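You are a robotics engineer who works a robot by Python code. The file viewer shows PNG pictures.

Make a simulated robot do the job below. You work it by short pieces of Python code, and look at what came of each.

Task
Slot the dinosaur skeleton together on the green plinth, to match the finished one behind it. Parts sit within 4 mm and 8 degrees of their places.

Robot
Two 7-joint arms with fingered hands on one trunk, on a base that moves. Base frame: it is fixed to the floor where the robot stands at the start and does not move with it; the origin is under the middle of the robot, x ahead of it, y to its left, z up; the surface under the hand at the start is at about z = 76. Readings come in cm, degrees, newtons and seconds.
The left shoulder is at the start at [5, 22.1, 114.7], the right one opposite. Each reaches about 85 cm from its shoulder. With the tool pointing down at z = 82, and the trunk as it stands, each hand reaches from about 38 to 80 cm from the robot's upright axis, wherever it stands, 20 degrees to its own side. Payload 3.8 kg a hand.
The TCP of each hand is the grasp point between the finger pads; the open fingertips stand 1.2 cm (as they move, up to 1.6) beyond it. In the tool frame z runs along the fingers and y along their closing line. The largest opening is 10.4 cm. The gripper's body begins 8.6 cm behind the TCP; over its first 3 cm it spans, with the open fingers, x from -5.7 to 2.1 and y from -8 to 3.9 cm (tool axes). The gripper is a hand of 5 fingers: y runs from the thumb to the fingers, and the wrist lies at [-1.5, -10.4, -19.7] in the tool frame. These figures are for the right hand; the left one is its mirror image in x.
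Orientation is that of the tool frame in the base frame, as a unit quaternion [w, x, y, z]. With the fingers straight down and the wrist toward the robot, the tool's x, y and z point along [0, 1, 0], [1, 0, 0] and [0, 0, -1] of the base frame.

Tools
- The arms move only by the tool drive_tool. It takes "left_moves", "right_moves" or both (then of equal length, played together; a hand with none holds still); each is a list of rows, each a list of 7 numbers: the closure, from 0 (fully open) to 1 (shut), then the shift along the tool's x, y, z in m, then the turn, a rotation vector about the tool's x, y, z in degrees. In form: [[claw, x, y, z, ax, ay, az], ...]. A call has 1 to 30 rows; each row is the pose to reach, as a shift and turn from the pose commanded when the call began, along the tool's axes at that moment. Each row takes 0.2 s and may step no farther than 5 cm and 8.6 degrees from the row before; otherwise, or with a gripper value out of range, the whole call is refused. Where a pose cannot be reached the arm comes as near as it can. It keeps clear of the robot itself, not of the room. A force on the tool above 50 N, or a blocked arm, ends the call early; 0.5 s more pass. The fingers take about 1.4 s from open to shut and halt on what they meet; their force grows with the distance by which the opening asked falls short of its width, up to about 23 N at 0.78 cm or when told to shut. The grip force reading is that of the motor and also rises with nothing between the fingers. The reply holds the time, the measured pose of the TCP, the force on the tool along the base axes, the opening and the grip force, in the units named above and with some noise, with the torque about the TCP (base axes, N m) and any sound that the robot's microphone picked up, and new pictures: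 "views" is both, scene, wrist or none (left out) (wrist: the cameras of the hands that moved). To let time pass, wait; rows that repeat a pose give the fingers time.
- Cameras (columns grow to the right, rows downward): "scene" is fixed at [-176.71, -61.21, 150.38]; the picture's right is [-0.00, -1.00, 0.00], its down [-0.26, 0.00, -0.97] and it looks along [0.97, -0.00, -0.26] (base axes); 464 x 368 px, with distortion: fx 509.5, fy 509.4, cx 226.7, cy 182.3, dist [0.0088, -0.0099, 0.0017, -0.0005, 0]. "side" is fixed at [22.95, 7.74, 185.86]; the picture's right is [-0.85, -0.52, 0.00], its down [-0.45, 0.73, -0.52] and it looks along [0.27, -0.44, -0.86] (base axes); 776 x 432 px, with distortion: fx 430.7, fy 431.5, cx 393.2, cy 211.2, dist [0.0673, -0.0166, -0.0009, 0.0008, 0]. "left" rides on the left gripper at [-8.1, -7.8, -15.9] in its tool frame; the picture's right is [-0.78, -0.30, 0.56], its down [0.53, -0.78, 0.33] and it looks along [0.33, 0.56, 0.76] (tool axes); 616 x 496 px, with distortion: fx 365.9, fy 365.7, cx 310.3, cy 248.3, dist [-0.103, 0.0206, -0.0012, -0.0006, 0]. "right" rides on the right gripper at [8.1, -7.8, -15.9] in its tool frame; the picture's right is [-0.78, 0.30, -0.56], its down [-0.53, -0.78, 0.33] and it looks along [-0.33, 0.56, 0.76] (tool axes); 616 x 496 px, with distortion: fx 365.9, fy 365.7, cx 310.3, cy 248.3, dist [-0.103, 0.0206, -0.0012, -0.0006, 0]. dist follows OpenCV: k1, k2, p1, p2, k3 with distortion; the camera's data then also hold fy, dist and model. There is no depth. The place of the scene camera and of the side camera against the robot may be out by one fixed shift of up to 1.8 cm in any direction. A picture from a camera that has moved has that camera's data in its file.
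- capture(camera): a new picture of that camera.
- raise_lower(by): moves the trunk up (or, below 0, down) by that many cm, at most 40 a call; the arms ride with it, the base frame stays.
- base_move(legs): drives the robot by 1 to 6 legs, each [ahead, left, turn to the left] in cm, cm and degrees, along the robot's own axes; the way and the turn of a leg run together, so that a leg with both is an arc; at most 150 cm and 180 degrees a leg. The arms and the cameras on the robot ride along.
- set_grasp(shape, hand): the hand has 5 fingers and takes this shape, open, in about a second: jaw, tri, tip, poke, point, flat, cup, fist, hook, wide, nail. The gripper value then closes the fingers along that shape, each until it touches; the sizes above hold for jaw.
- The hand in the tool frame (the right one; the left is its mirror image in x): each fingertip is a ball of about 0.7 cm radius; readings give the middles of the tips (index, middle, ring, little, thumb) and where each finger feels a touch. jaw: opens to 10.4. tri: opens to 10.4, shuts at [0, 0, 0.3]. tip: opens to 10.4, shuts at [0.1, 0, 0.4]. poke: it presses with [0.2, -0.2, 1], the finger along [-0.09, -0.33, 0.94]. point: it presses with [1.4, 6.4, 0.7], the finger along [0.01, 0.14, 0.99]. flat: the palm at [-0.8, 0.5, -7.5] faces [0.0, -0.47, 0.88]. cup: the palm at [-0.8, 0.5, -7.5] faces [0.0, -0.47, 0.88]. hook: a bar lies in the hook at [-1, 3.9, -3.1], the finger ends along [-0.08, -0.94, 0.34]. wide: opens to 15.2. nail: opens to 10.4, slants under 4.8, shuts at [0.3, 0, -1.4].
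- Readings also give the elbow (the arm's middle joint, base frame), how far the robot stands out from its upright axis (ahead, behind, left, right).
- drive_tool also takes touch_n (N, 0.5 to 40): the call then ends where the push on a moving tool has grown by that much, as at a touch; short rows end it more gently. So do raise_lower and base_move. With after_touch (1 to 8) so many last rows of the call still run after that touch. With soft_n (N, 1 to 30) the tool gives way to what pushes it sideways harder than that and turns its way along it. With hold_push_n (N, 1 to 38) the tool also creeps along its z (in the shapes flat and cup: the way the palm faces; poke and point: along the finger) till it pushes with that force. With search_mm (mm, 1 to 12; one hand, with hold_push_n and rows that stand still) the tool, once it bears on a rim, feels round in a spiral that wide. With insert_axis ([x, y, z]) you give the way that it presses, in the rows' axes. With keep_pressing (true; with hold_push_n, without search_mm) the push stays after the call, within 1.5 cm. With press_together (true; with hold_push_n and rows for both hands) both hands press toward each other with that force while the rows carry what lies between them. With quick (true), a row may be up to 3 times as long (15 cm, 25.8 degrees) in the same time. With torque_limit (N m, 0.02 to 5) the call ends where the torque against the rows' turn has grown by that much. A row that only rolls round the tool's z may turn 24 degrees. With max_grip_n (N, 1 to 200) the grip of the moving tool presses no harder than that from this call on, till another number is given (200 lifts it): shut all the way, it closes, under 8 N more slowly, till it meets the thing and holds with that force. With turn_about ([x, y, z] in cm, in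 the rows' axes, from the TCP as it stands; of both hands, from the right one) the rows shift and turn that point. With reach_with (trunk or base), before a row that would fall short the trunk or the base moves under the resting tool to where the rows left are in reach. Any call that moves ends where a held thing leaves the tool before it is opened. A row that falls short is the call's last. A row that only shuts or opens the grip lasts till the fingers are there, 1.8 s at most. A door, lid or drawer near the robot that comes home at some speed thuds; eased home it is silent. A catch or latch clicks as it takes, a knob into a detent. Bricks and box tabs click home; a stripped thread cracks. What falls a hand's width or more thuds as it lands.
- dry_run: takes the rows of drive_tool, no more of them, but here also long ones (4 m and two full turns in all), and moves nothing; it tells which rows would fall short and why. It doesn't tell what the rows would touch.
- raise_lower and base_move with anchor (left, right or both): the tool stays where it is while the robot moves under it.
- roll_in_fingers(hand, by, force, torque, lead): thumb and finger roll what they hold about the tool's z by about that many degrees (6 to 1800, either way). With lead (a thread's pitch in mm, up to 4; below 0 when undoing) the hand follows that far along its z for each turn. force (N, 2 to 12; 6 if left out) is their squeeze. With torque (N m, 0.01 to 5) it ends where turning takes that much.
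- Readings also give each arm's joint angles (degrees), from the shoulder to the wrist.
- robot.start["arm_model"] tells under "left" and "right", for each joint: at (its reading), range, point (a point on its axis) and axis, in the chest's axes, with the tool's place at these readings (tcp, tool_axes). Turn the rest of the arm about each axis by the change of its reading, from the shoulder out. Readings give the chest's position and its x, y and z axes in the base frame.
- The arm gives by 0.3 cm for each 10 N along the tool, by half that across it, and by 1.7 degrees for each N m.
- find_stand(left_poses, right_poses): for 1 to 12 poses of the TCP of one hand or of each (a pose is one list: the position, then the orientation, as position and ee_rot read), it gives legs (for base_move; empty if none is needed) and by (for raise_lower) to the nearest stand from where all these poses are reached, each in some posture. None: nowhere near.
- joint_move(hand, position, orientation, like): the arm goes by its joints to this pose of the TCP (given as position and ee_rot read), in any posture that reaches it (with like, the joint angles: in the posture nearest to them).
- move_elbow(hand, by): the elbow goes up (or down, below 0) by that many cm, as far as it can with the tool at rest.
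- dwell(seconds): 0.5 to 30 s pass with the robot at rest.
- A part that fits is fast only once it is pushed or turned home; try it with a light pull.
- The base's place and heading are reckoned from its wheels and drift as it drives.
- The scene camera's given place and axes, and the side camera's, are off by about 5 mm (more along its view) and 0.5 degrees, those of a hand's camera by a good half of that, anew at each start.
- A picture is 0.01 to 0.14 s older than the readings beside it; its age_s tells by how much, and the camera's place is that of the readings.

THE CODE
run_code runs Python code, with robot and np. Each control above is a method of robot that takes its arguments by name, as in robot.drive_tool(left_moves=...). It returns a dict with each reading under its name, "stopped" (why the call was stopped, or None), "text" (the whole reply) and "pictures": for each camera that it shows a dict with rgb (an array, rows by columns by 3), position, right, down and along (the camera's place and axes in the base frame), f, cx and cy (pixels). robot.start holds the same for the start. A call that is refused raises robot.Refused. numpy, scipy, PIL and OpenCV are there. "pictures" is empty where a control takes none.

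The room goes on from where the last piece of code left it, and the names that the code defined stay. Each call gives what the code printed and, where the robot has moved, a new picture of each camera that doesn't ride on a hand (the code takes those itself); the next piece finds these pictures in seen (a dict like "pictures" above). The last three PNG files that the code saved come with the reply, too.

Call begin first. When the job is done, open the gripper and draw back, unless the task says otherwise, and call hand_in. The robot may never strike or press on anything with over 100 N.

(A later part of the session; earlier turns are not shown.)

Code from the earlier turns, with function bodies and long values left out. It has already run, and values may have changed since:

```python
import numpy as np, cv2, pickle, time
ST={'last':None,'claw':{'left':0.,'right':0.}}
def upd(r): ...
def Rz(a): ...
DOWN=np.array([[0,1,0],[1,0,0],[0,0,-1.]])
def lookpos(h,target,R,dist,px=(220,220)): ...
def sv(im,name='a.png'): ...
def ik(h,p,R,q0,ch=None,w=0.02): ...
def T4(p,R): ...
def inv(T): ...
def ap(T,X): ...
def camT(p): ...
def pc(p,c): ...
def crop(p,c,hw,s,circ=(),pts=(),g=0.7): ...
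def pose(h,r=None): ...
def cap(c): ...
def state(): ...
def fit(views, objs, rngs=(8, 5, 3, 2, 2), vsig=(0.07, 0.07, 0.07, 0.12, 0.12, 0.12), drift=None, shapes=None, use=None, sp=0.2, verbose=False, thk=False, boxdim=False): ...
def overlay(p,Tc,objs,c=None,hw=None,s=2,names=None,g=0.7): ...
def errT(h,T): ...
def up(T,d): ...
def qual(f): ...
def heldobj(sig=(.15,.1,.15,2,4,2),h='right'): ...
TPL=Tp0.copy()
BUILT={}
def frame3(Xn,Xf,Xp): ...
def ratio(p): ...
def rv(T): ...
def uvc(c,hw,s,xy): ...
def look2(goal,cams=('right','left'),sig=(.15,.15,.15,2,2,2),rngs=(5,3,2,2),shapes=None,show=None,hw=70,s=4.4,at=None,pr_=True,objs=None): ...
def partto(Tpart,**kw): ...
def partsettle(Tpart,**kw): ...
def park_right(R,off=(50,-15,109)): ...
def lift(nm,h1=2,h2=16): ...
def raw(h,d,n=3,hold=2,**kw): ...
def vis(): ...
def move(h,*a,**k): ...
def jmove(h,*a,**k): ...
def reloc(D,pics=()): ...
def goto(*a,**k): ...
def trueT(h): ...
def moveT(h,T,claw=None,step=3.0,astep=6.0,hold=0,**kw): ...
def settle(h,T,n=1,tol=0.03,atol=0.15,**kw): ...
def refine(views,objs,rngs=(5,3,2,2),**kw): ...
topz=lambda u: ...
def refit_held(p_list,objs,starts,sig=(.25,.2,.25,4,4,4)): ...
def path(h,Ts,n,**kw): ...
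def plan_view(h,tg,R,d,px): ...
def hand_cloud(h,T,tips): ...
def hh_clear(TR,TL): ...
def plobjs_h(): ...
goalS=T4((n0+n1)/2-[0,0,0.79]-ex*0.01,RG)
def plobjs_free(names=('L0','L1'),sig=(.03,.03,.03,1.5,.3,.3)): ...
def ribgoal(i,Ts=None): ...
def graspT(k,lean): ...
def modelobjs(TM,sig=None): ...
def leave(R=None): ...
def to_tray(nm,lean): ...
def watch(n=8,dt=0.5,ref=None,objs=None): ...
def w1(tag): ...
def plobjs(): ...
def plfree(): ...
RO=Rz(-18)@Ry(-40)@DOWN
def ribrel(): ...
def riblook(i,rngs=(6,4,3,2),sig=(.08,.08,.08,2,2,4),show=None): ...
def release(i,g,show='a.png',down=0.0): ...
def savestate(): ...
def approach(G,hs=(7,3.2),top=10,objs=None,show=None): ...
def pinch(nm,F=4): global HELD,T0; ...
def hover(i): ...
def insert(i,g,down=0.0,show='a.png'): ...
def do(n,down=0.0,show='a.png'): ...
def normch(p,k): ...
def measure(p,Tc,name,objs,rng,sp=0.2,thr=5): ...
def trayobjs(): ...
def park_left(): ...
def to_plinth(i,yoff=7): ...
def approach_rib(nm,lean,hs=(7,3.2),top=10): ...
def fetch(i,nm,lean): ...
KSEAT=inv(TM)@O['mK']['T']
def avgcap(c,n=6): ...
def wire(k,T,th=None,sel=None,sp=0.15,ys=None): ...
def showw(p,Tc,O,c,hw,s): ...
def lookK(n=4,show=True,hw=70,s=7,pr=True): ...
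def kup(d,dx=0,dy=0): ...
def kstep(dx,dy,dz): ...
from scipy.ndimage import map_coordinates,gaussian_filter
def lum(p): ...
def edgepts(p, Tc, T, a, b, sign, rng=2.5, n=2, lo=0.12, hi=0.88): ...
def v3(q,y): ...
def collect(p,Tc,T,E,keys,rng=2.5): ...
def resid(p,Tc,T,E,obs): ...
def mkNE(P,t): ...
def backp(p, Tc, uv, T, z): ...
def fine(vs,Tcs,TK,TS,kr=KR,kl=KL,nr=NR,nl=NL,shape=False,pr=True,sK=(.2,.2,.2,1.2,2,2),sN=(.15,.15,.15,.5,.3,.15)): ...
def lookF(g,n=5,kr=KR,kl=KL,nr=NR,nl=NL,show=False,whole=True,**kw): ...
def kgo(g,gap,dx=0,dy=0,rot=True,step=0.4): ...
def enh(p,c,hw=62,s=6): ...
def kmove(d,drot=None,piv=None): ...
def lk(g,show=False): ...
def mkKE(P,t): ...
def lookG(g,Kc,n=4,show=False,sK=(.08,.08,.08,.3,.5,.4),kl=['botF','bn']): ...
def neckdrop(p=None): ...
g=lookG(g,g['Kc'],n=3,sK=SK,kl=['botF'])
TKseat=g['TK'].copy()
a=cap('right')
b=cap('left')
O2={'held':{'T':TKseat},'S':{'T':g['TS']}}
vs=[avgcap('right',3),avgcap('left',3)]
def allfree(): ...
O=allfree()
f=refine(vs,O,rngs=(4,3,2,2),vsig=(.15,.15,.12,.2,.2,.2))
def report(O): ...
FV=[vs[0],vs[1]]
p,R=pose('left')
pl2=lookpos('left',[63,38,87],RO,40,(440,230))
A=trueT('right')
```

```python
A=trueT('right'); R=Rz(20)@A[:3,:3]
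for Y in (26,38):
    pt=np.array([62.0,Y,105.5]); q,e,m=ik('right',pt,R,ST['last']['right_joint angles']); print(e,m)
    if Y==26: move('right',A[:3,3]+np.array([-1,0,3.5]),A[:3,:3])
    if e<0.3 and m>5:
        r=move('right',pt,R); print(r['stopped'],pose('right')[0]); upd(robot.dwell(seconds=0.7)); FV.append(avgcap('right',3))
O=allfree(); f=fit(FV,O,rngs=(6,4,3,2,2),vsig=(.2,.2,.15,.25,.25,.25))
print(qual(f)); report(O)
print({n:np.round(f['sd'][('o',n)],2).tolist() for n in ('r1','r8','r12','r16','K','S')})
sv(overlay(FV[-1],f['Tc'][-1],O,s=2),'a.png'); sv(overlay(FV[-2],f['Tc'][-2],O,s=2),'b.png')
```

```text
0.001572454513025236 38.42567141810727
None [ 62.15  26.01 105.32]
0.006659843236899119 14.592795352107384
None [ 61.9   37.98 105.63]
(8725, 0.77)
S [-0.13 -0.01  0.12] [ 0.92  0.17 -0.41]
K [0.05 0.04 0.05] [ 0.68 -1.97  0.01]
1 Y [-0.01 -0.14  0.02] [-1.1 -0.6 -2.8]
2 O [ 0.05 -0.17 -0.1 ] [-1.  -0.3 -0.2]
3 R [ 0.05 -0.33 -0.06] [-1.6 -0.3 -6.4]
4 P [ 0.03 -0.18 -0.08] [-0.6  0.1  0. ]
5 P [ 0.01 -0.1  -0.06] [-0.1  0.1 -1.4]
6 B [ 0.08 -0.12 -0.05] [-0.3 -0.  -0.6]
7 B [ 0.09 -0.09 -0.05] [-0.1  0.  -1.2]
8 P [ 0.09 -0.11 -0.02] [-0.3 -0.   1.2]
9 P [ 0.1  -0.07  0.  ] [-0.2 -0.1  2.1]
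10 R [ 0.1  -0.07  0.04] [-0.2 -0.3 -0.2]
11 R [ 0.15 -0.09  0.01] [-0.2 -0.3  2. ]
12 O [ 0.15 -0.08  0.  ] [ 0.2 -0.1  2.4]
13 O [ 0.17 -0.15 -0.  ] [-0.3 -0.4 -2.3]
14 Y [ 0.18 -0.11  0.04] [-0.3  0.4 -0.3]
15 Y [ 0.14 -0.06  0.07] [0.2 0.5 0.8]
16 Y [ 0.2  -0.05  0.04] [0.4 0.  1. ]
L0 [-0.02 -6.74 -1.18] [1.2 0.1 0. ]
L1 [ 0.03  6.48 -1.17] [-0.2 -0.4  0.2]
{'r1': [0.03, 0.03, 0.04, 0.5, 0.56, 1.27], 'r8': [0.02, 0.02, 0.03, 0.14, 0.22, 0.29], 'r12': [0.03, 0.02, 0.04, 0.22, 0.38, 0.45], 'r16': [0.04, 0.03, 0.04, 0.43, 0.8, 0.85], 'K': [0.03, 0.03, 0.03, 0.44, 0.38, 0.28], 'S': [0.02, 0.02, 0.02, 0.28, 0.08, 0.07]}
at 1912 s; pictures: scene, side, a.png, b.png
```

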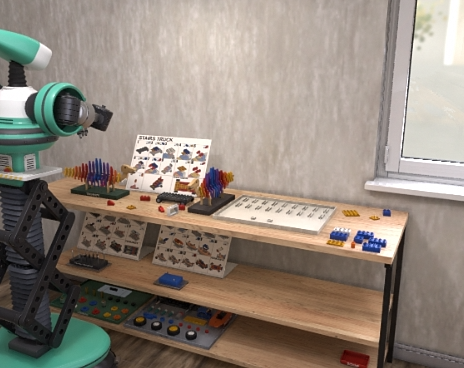

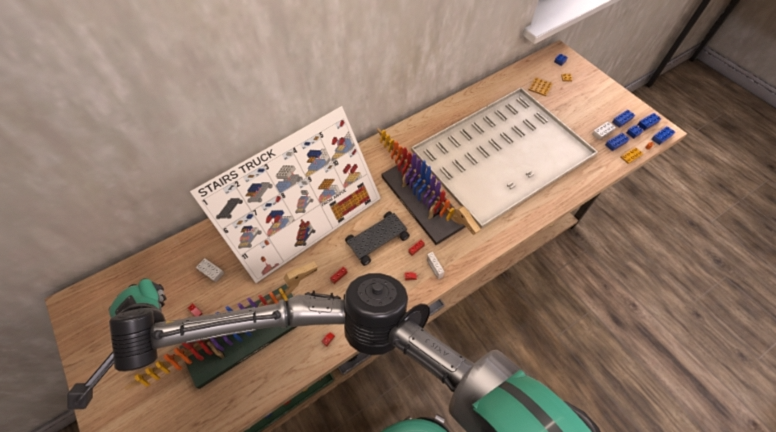

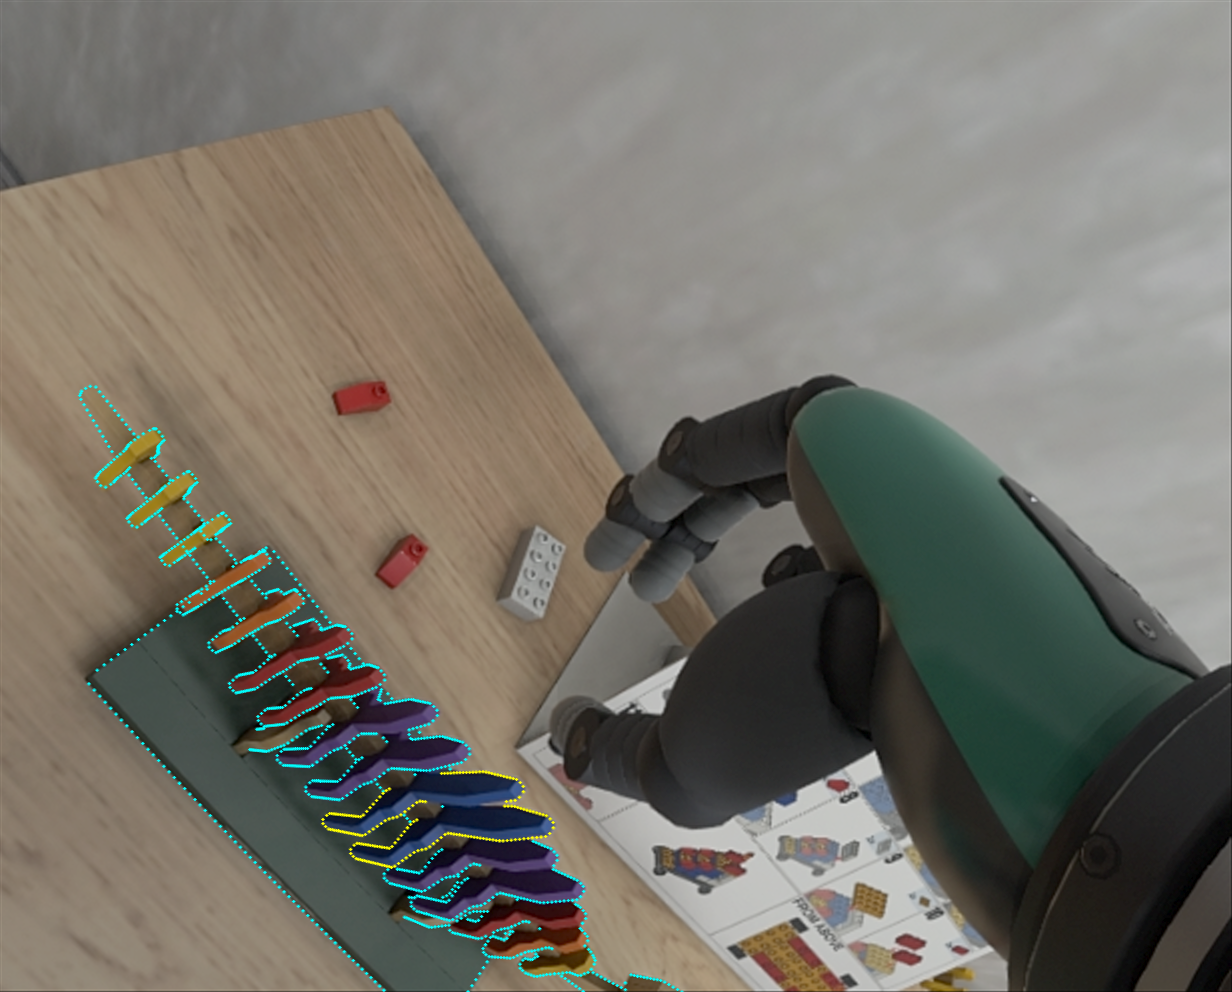

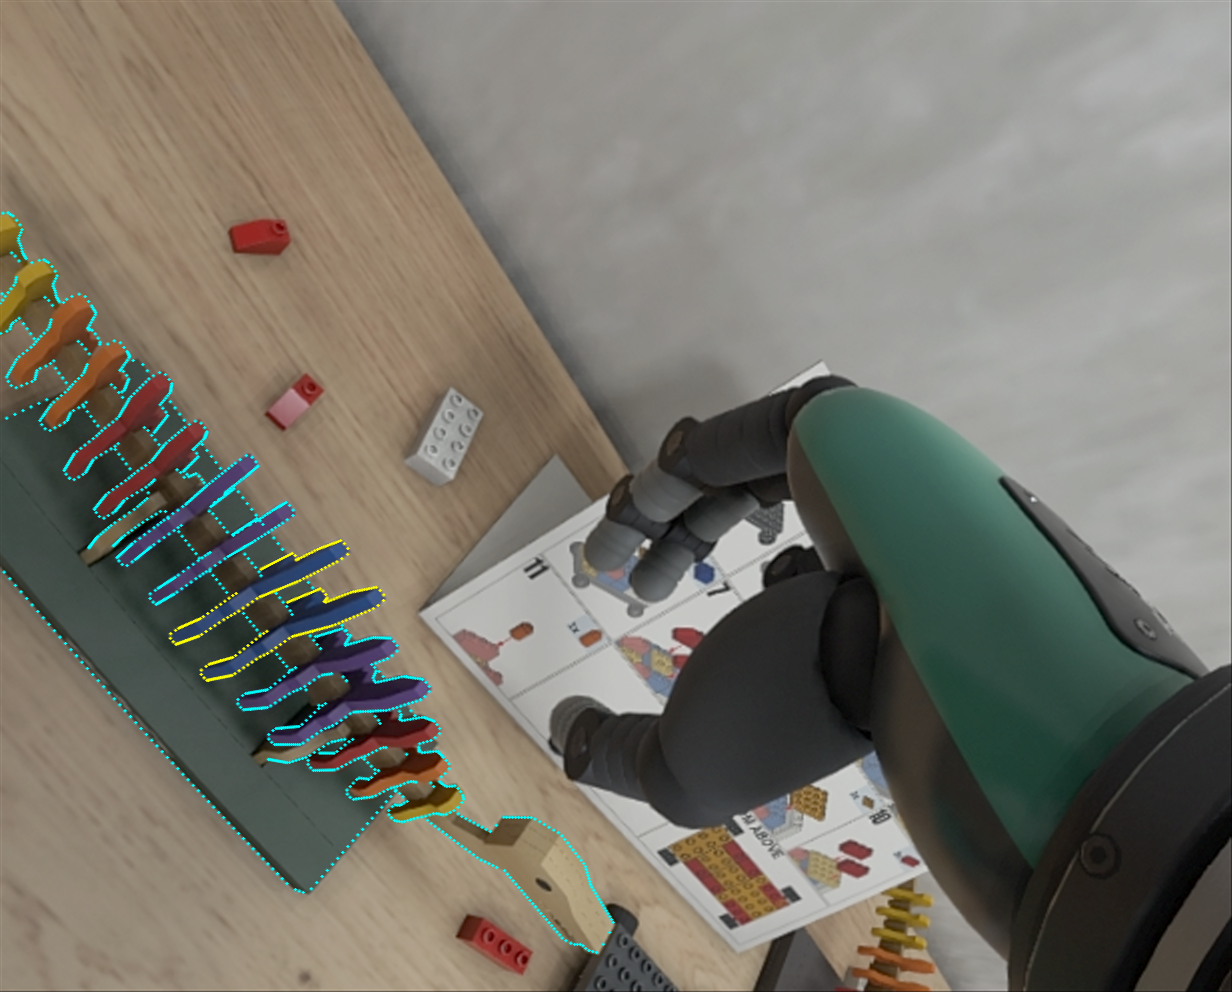

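```python
A=trueT('right'); R=Rz(35)@DOWN
pt=lookpos('right',[63,22,86],R,33,(150,230)); print(pt)
pt=np.array([62.0,17.5,105.0]); print(ik('right',pt,R,ST['last']['right_joint angles']))
r=move('right',pt,R); upd(robot.dwell(seconds=0.7)); v=avgcap('right',4); FV.append(v); print(camT(v)[:3,3])
O=allfree(); use=[FV[0],FV[1],v]; f=fit(use,O,rngs=(5,3,2,2),vsig=(.2,.2,.15,.25,.25,.25)); print(qual(f)); report(O)
c=pc(v,ap(inv(f['Tc'][2]),np.array([[63,23,86.]])))[0]; print(c)
sv(np.hstack([crop(v,c,90,4.4,g=0.7),overlay(v,f['Tc'][2],O,[63,23,86],90,4.4)]),'a.png')
```

```text
[63.12 10.95 99.95]
(array([ 78.66,  34.82, -75.13,  96.2 ,  63.77, -64.28,  26.45]), np.float64(0.0005725163246733615), np.float64(47.80222547779344))
[ 50.66  19.95 121.3 ]
(4721, 0.81)
S [-0.06 -0.02  0.06] [ 1.09  0.07 -0.45]
K [0.06 0.03 0.02] [ 0.54 -1.97 -0.3 ]
1 Y [ 0.03 -0.15 -0.07] [-1.  -0.1 -2.9]
2 O [ 0.09 -0.17 -0.05] [-1.2 -1.4 -1.7]
3 R [ 0.02 -0.06 -0.05] [-0.1 -0.2 -0.3]
4 P [ 0.01 -0.13 -0.06] [-0.5  0.   0.3]
5 P [ 0.02 -0.04 -0.04] [ 0.   0.  -0.8]
6 B [ 0.09 -0.06 -0.05] [-0.1 -0.1 -0.3]
7 B [ 0.09 -0.02 -0.06] [ 0.1 -0.1 -0.6]
8 P [ 0.09 -0.07 -0.03] [-0.1 -0.2  1.6]
9 P [ 0.13 -0.13 -0.06] [-0.9 -0.1  0.7]
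10 R [ 0.13 -0.01  0.01] [ 0.4 -0.4  0.6]
11 R [ 0.14 -0.01 -0.02] [ 0.3 -0.2  4.2]
12 O [ 0.07 -0.01 -0.06] [0.8 0.6 5.5]
13 O [ 0.1  -0.05 -0.02] [0.8 0.3 2.6]
14 Y [ 0.15 -0.09  0.06] [0.7 0.1 2.6]
15 Y [ 0.13 -0.13  0.08] [ 0.4 -0.   1.5]
16 Y [ 0.14 -0.14  0.07] [ 0.7 -0.1  1.3]
L0 [-0.08 -6.72 -1.11] [ 0.6 -0.2  0.3]
L1 [ 0.05  6.48 -1.17] [-0.1 -0.2 -0.1]
[180.16 299.13]
at 1914 s; pictures: scene, side, a.png
```

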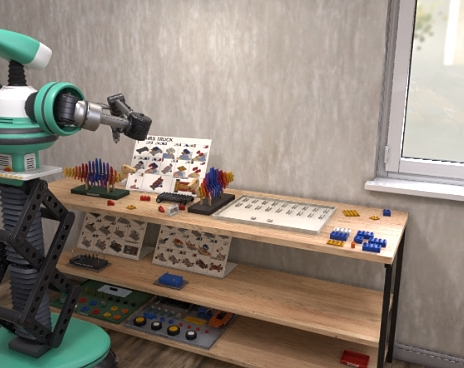

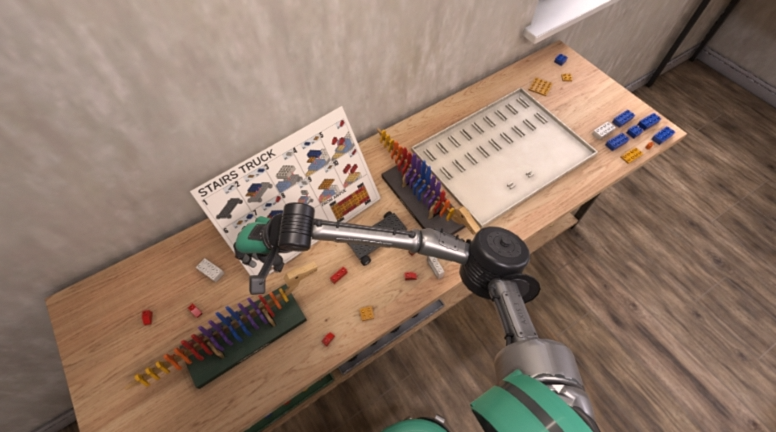

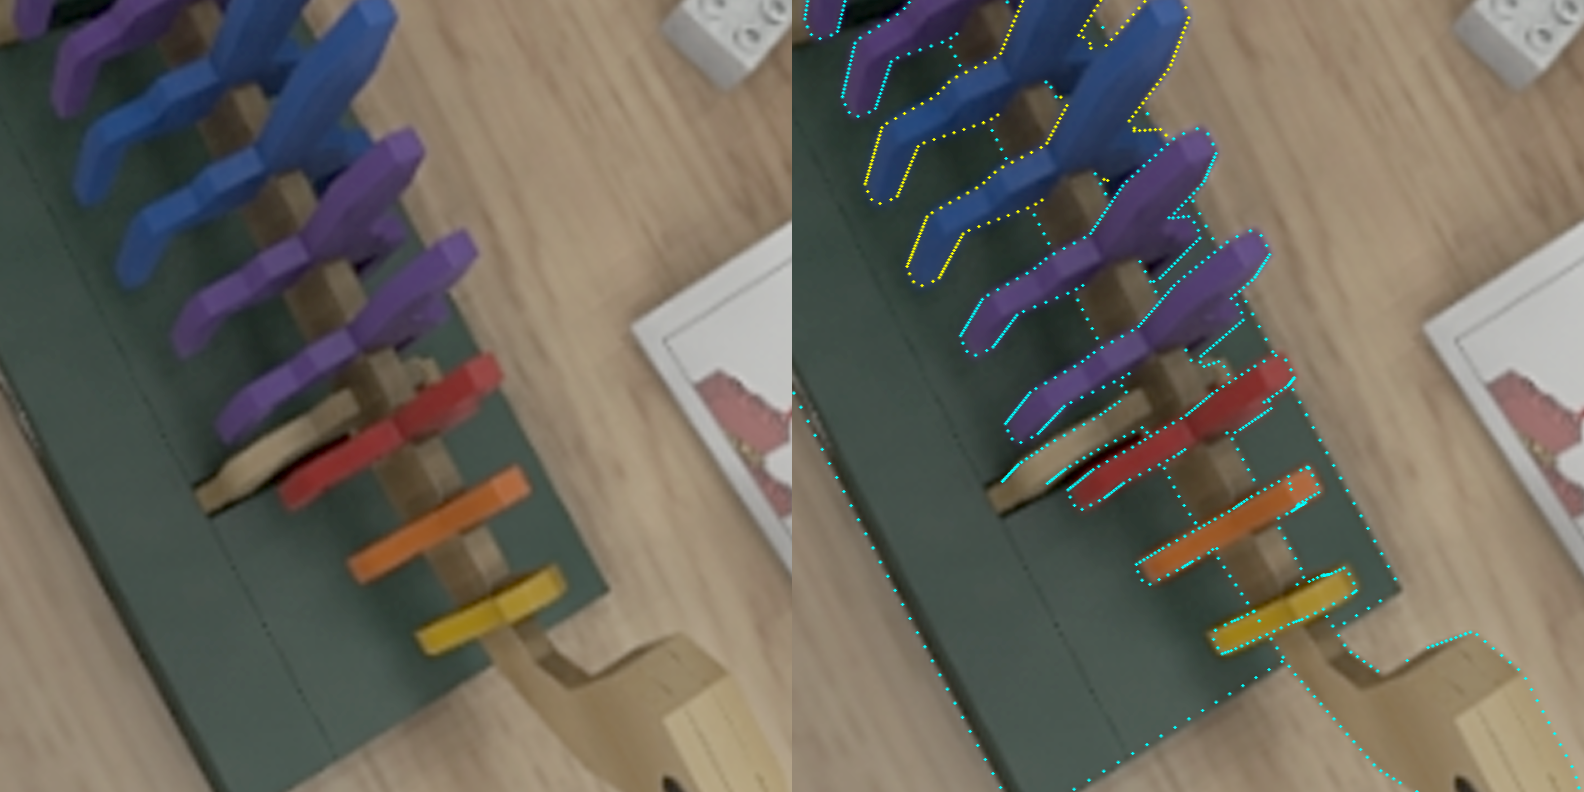

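```python
pt=np.array([61.0,37.0,105.0]); R=Rz(35)@DOWN; q,e,m=ik('right',pt,R,ST['last']['right_joint angles']); print(q,e,m)
r=move('right',pt,R); upd(robot.dwell(seconds=0.7)); v2=avgcap('right',4); FV.append(v2); print(camT(v2)[:3,3])
O=allfree(); use=[FV[1],FV[2],v,v2]; f=fit(use,O,rngs=(5,3,2,2),vsig=(.2,.2,.15,.25,.25,.25)); print(qual(f)); report(O)
c=pc(v2,ap(inv(f['Tc'][3]),np.array([[62.6,41,85.]])))[0]; print(c)
sv(np.hstack([crop(v2,c,90,4.4,g=0.7),overlay(v2,f['Tc'][3],O,[62.6,41,85],90,4.4)]),'a.png')
```

```text
[ 85.54   1.89 -83.61  72.32  59.32 -63.75  39.06] 0.0028292923122319514 24.888650750724437
[ 49.61  39.3  121.46]
(7843, 0.77)
S [-0.17 -0.01  0.12] [ 1.25  0.22 -0.47]
K [0.   0.05 0.03] [ 1.36 -2.1  -0.05]
1 Y [ 0.08 -0.21 -0.02] [-1.5 -0.5 -3.9]
2 O [-0.04 -0.29 -0.12] [-2.   0.5 -4.9]
3 R [ 0.05 -0.28 -0.07] [-1.4 -0.5 -5.9]
4 P [ 0.05 -0.19 -0.08] [-0.7  0.  -0.4]
5 P [ 0.04 -0.07 -0.05] [-0.1 -0.  -1.1]
6 B [ 0.08 -0.1  -0.04] [-0.2  0.  -0.5]
7 B [ 0.09 -0.07 -0.05] [-0.1  0.  -1.1]
8 P [ 0.09 -0.11 -0.02] [-0.3 -0.1  1.2]
9 P [ 0.12 -0.1  -0.03] [-0.3 -0.1  1.7]
10 R [ 0.12 -0.07  0.03] [ 0.  -0.2 -0.2]
11 R [ 0.17 -0.05 -0.  ] [ 0.1 -0.2  2.7]
12 O [ 0.1  -0.06 -0.06] [-0.   0.6  3.4]
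13 O [ 0.17 -0.09 -0.02] [ 0.  -0.2 -0.1]
14 Y [ 0.18 -0.09  0.05] [0.1 0.  0.8]
15 Y [ 0.18 -0.07  0.06] [ 0.3 -0.1  0.8]
16 Y [ 0.2  -0.06  0.03] [ 0.5 -0.   1.1]
L0 [-0.02 -6.77 -1.13] [ 0.2  0.  -0.3]
L1 [ 0.05  6.49 -1.16] [ 0.5 -0.2 -0.6]
[189.35 312.93]
at 1917 s; pictures: scene, side, a.png
```

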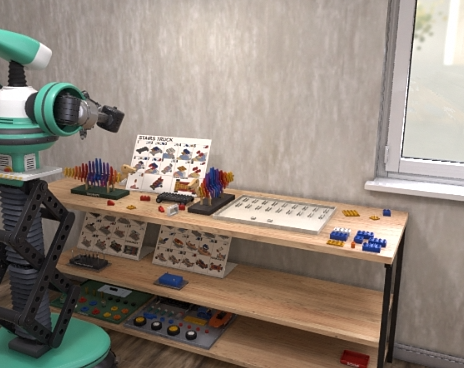

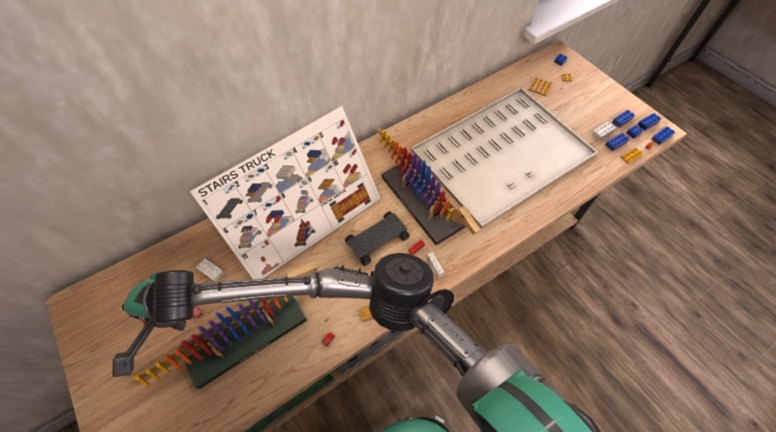

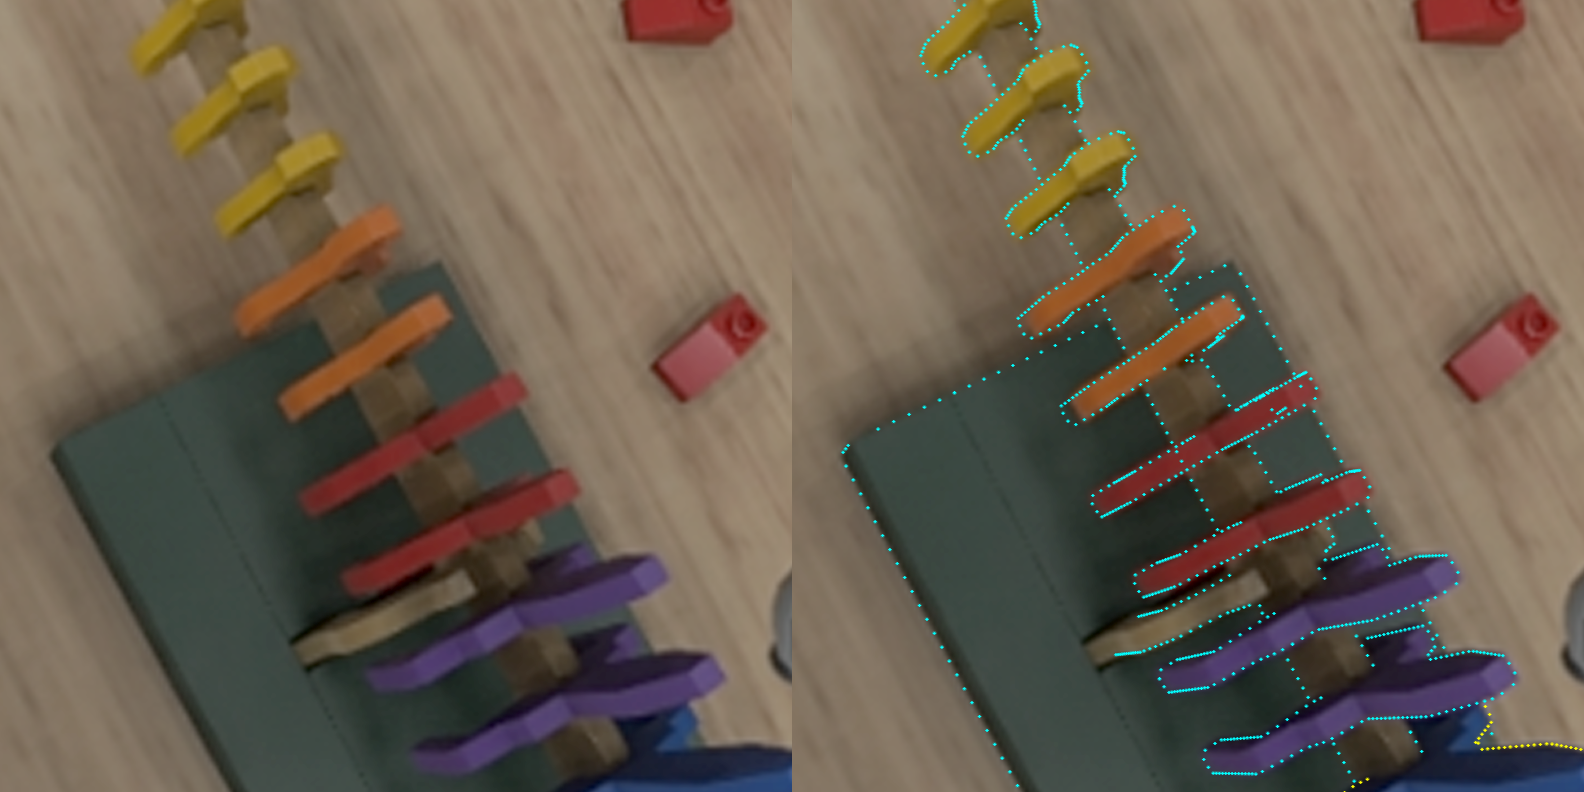

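```python
R=Rz(35)@DOWN
r=move('right',np.array([58.0,22,109.0]),R); print(r['stopped'])
pt=np.array([47.0,3,108.0]); print(ik('right',pt,R,ST['last']['right_joint angles']))
r=move('right',pt,R); print(r['stopped'])
upd(robot.set_grasp(shape='jaw',hand='left')); ST['claw']['left']=0
upd(robot.set_grasp(shape='jaw',hand='right')); ST['claw']['right']=0
r=upd(robot.drive_tool(left_moves=[[0,0,0,0,0,0,0]]*3,right_moves=[[0,0,0,0,0,0,0]]*3))
a=avgcap('side',4); l0=avgcap('left',4)
r=upd(robot.dwell(seconds=5)); b=avgcap('side',4); l1=avgcap('left',4)
state(); print(r['stops so far'])
sv(np.hstack([crop(b,(225,325),110,4,g=0.8),crop(b,(450,175),110,4,g=0.8)]),'a.png')
sv(np.hstack([l0['rgb'],l1['rgb']]),'b.png')
d=np.abs(gaussian_filter(a['rgb'].astype(float)-b['rgb'].astype(float),(1,1,0))).max(2); print(d[260:400,120:330].max())
```

```text
None
(array([ 66.57,  77.14, -60.1 , 134.83,  75.39, -62.8 ,  23.46]), np.float64(0.008502741217310754), np.float64(9.170760714332715))
None
t 1928.6 base [ 7.96 20.31 -0.04] chest [  6.05  20.39 126.17] trunk [-33.4, 12.3]
left [ 42.61  59.03 101.09] z [ 0.61 -0.2  -0.76] y [ 0.73 -0.24  0.64] gap 10.39 gf 0.1 F [-0.89 -0.25 -0.6 ] J [ 23. 120. -78. 129.  81.  46.   0.] elb [  6.3   69.26 137.75]
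right [ 46.69   3.14 108.16] z [ 0.   -0.01 -1.  ] y [ 0.82  0.57 -0.  ] gap 9.71 gf 0.0 F [-0.48 -0.37 -0.1 ] J [ 59.  75. -51. 136.  74. -66.  24.] elb [ 18.9  -29.28 122.49]
1
1.0069012509427615
at 1929 s; pictures: scene, side, a.png, b.png
```

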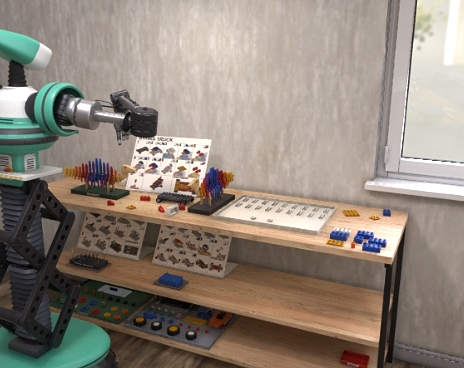

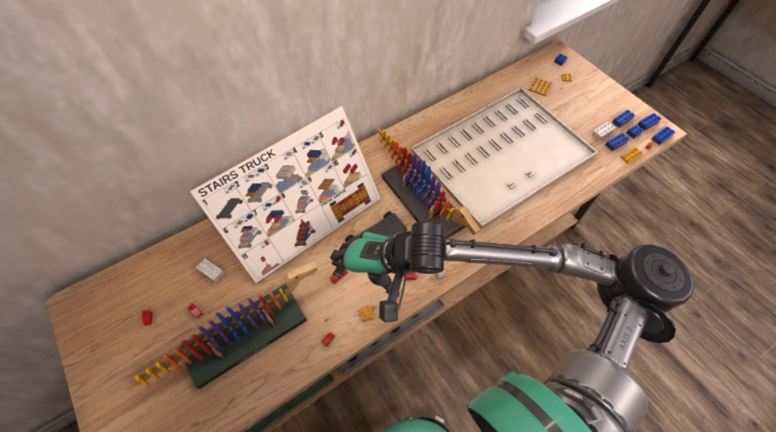

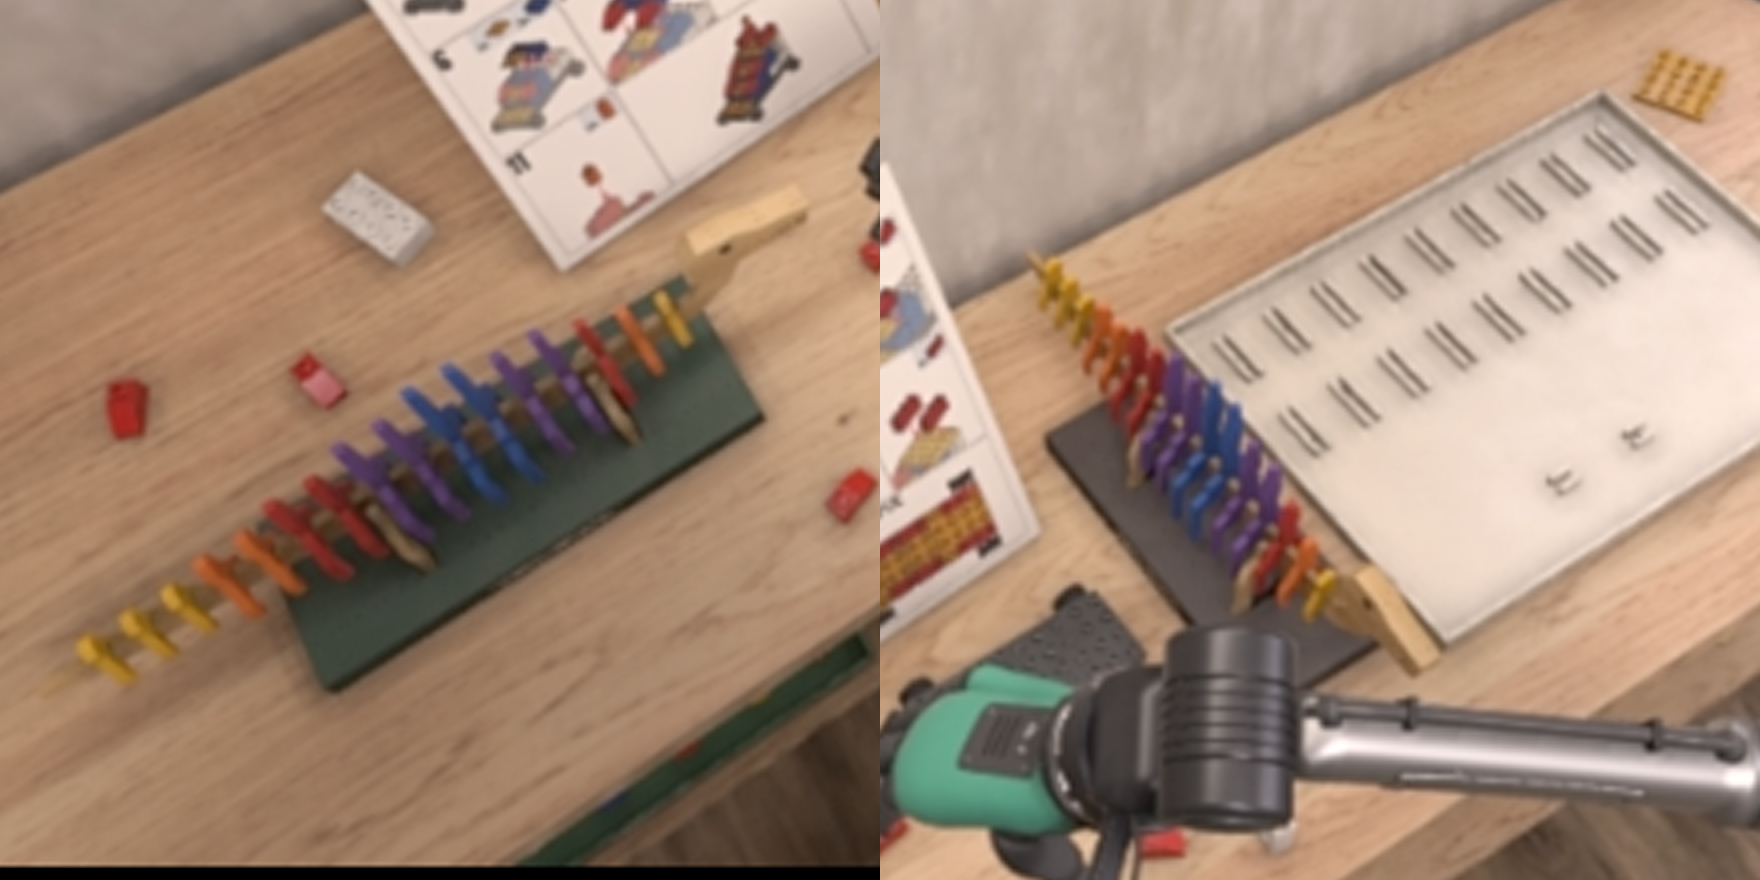

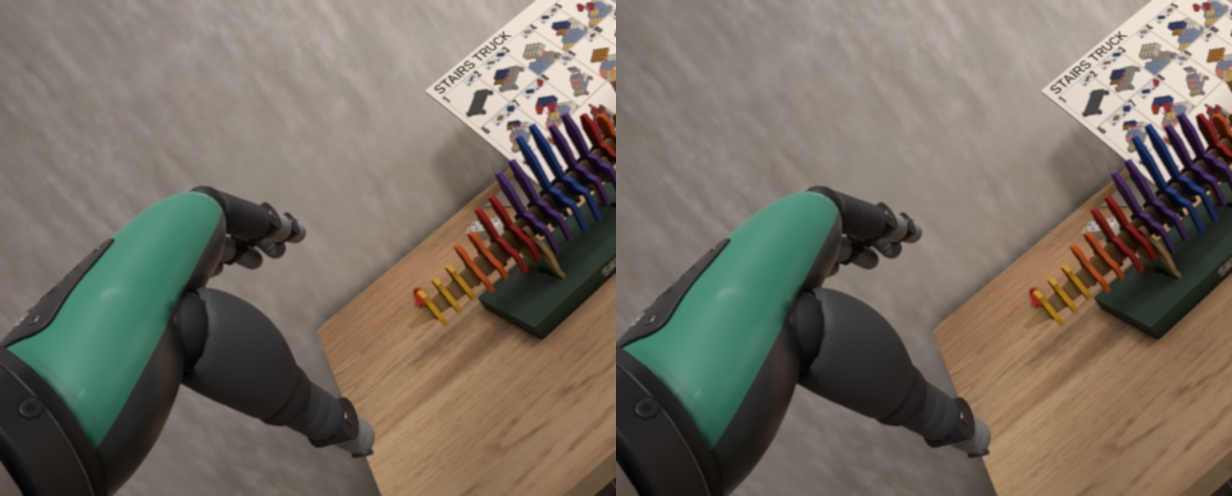

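Request:
hand_in()

```text
Handed in.
```

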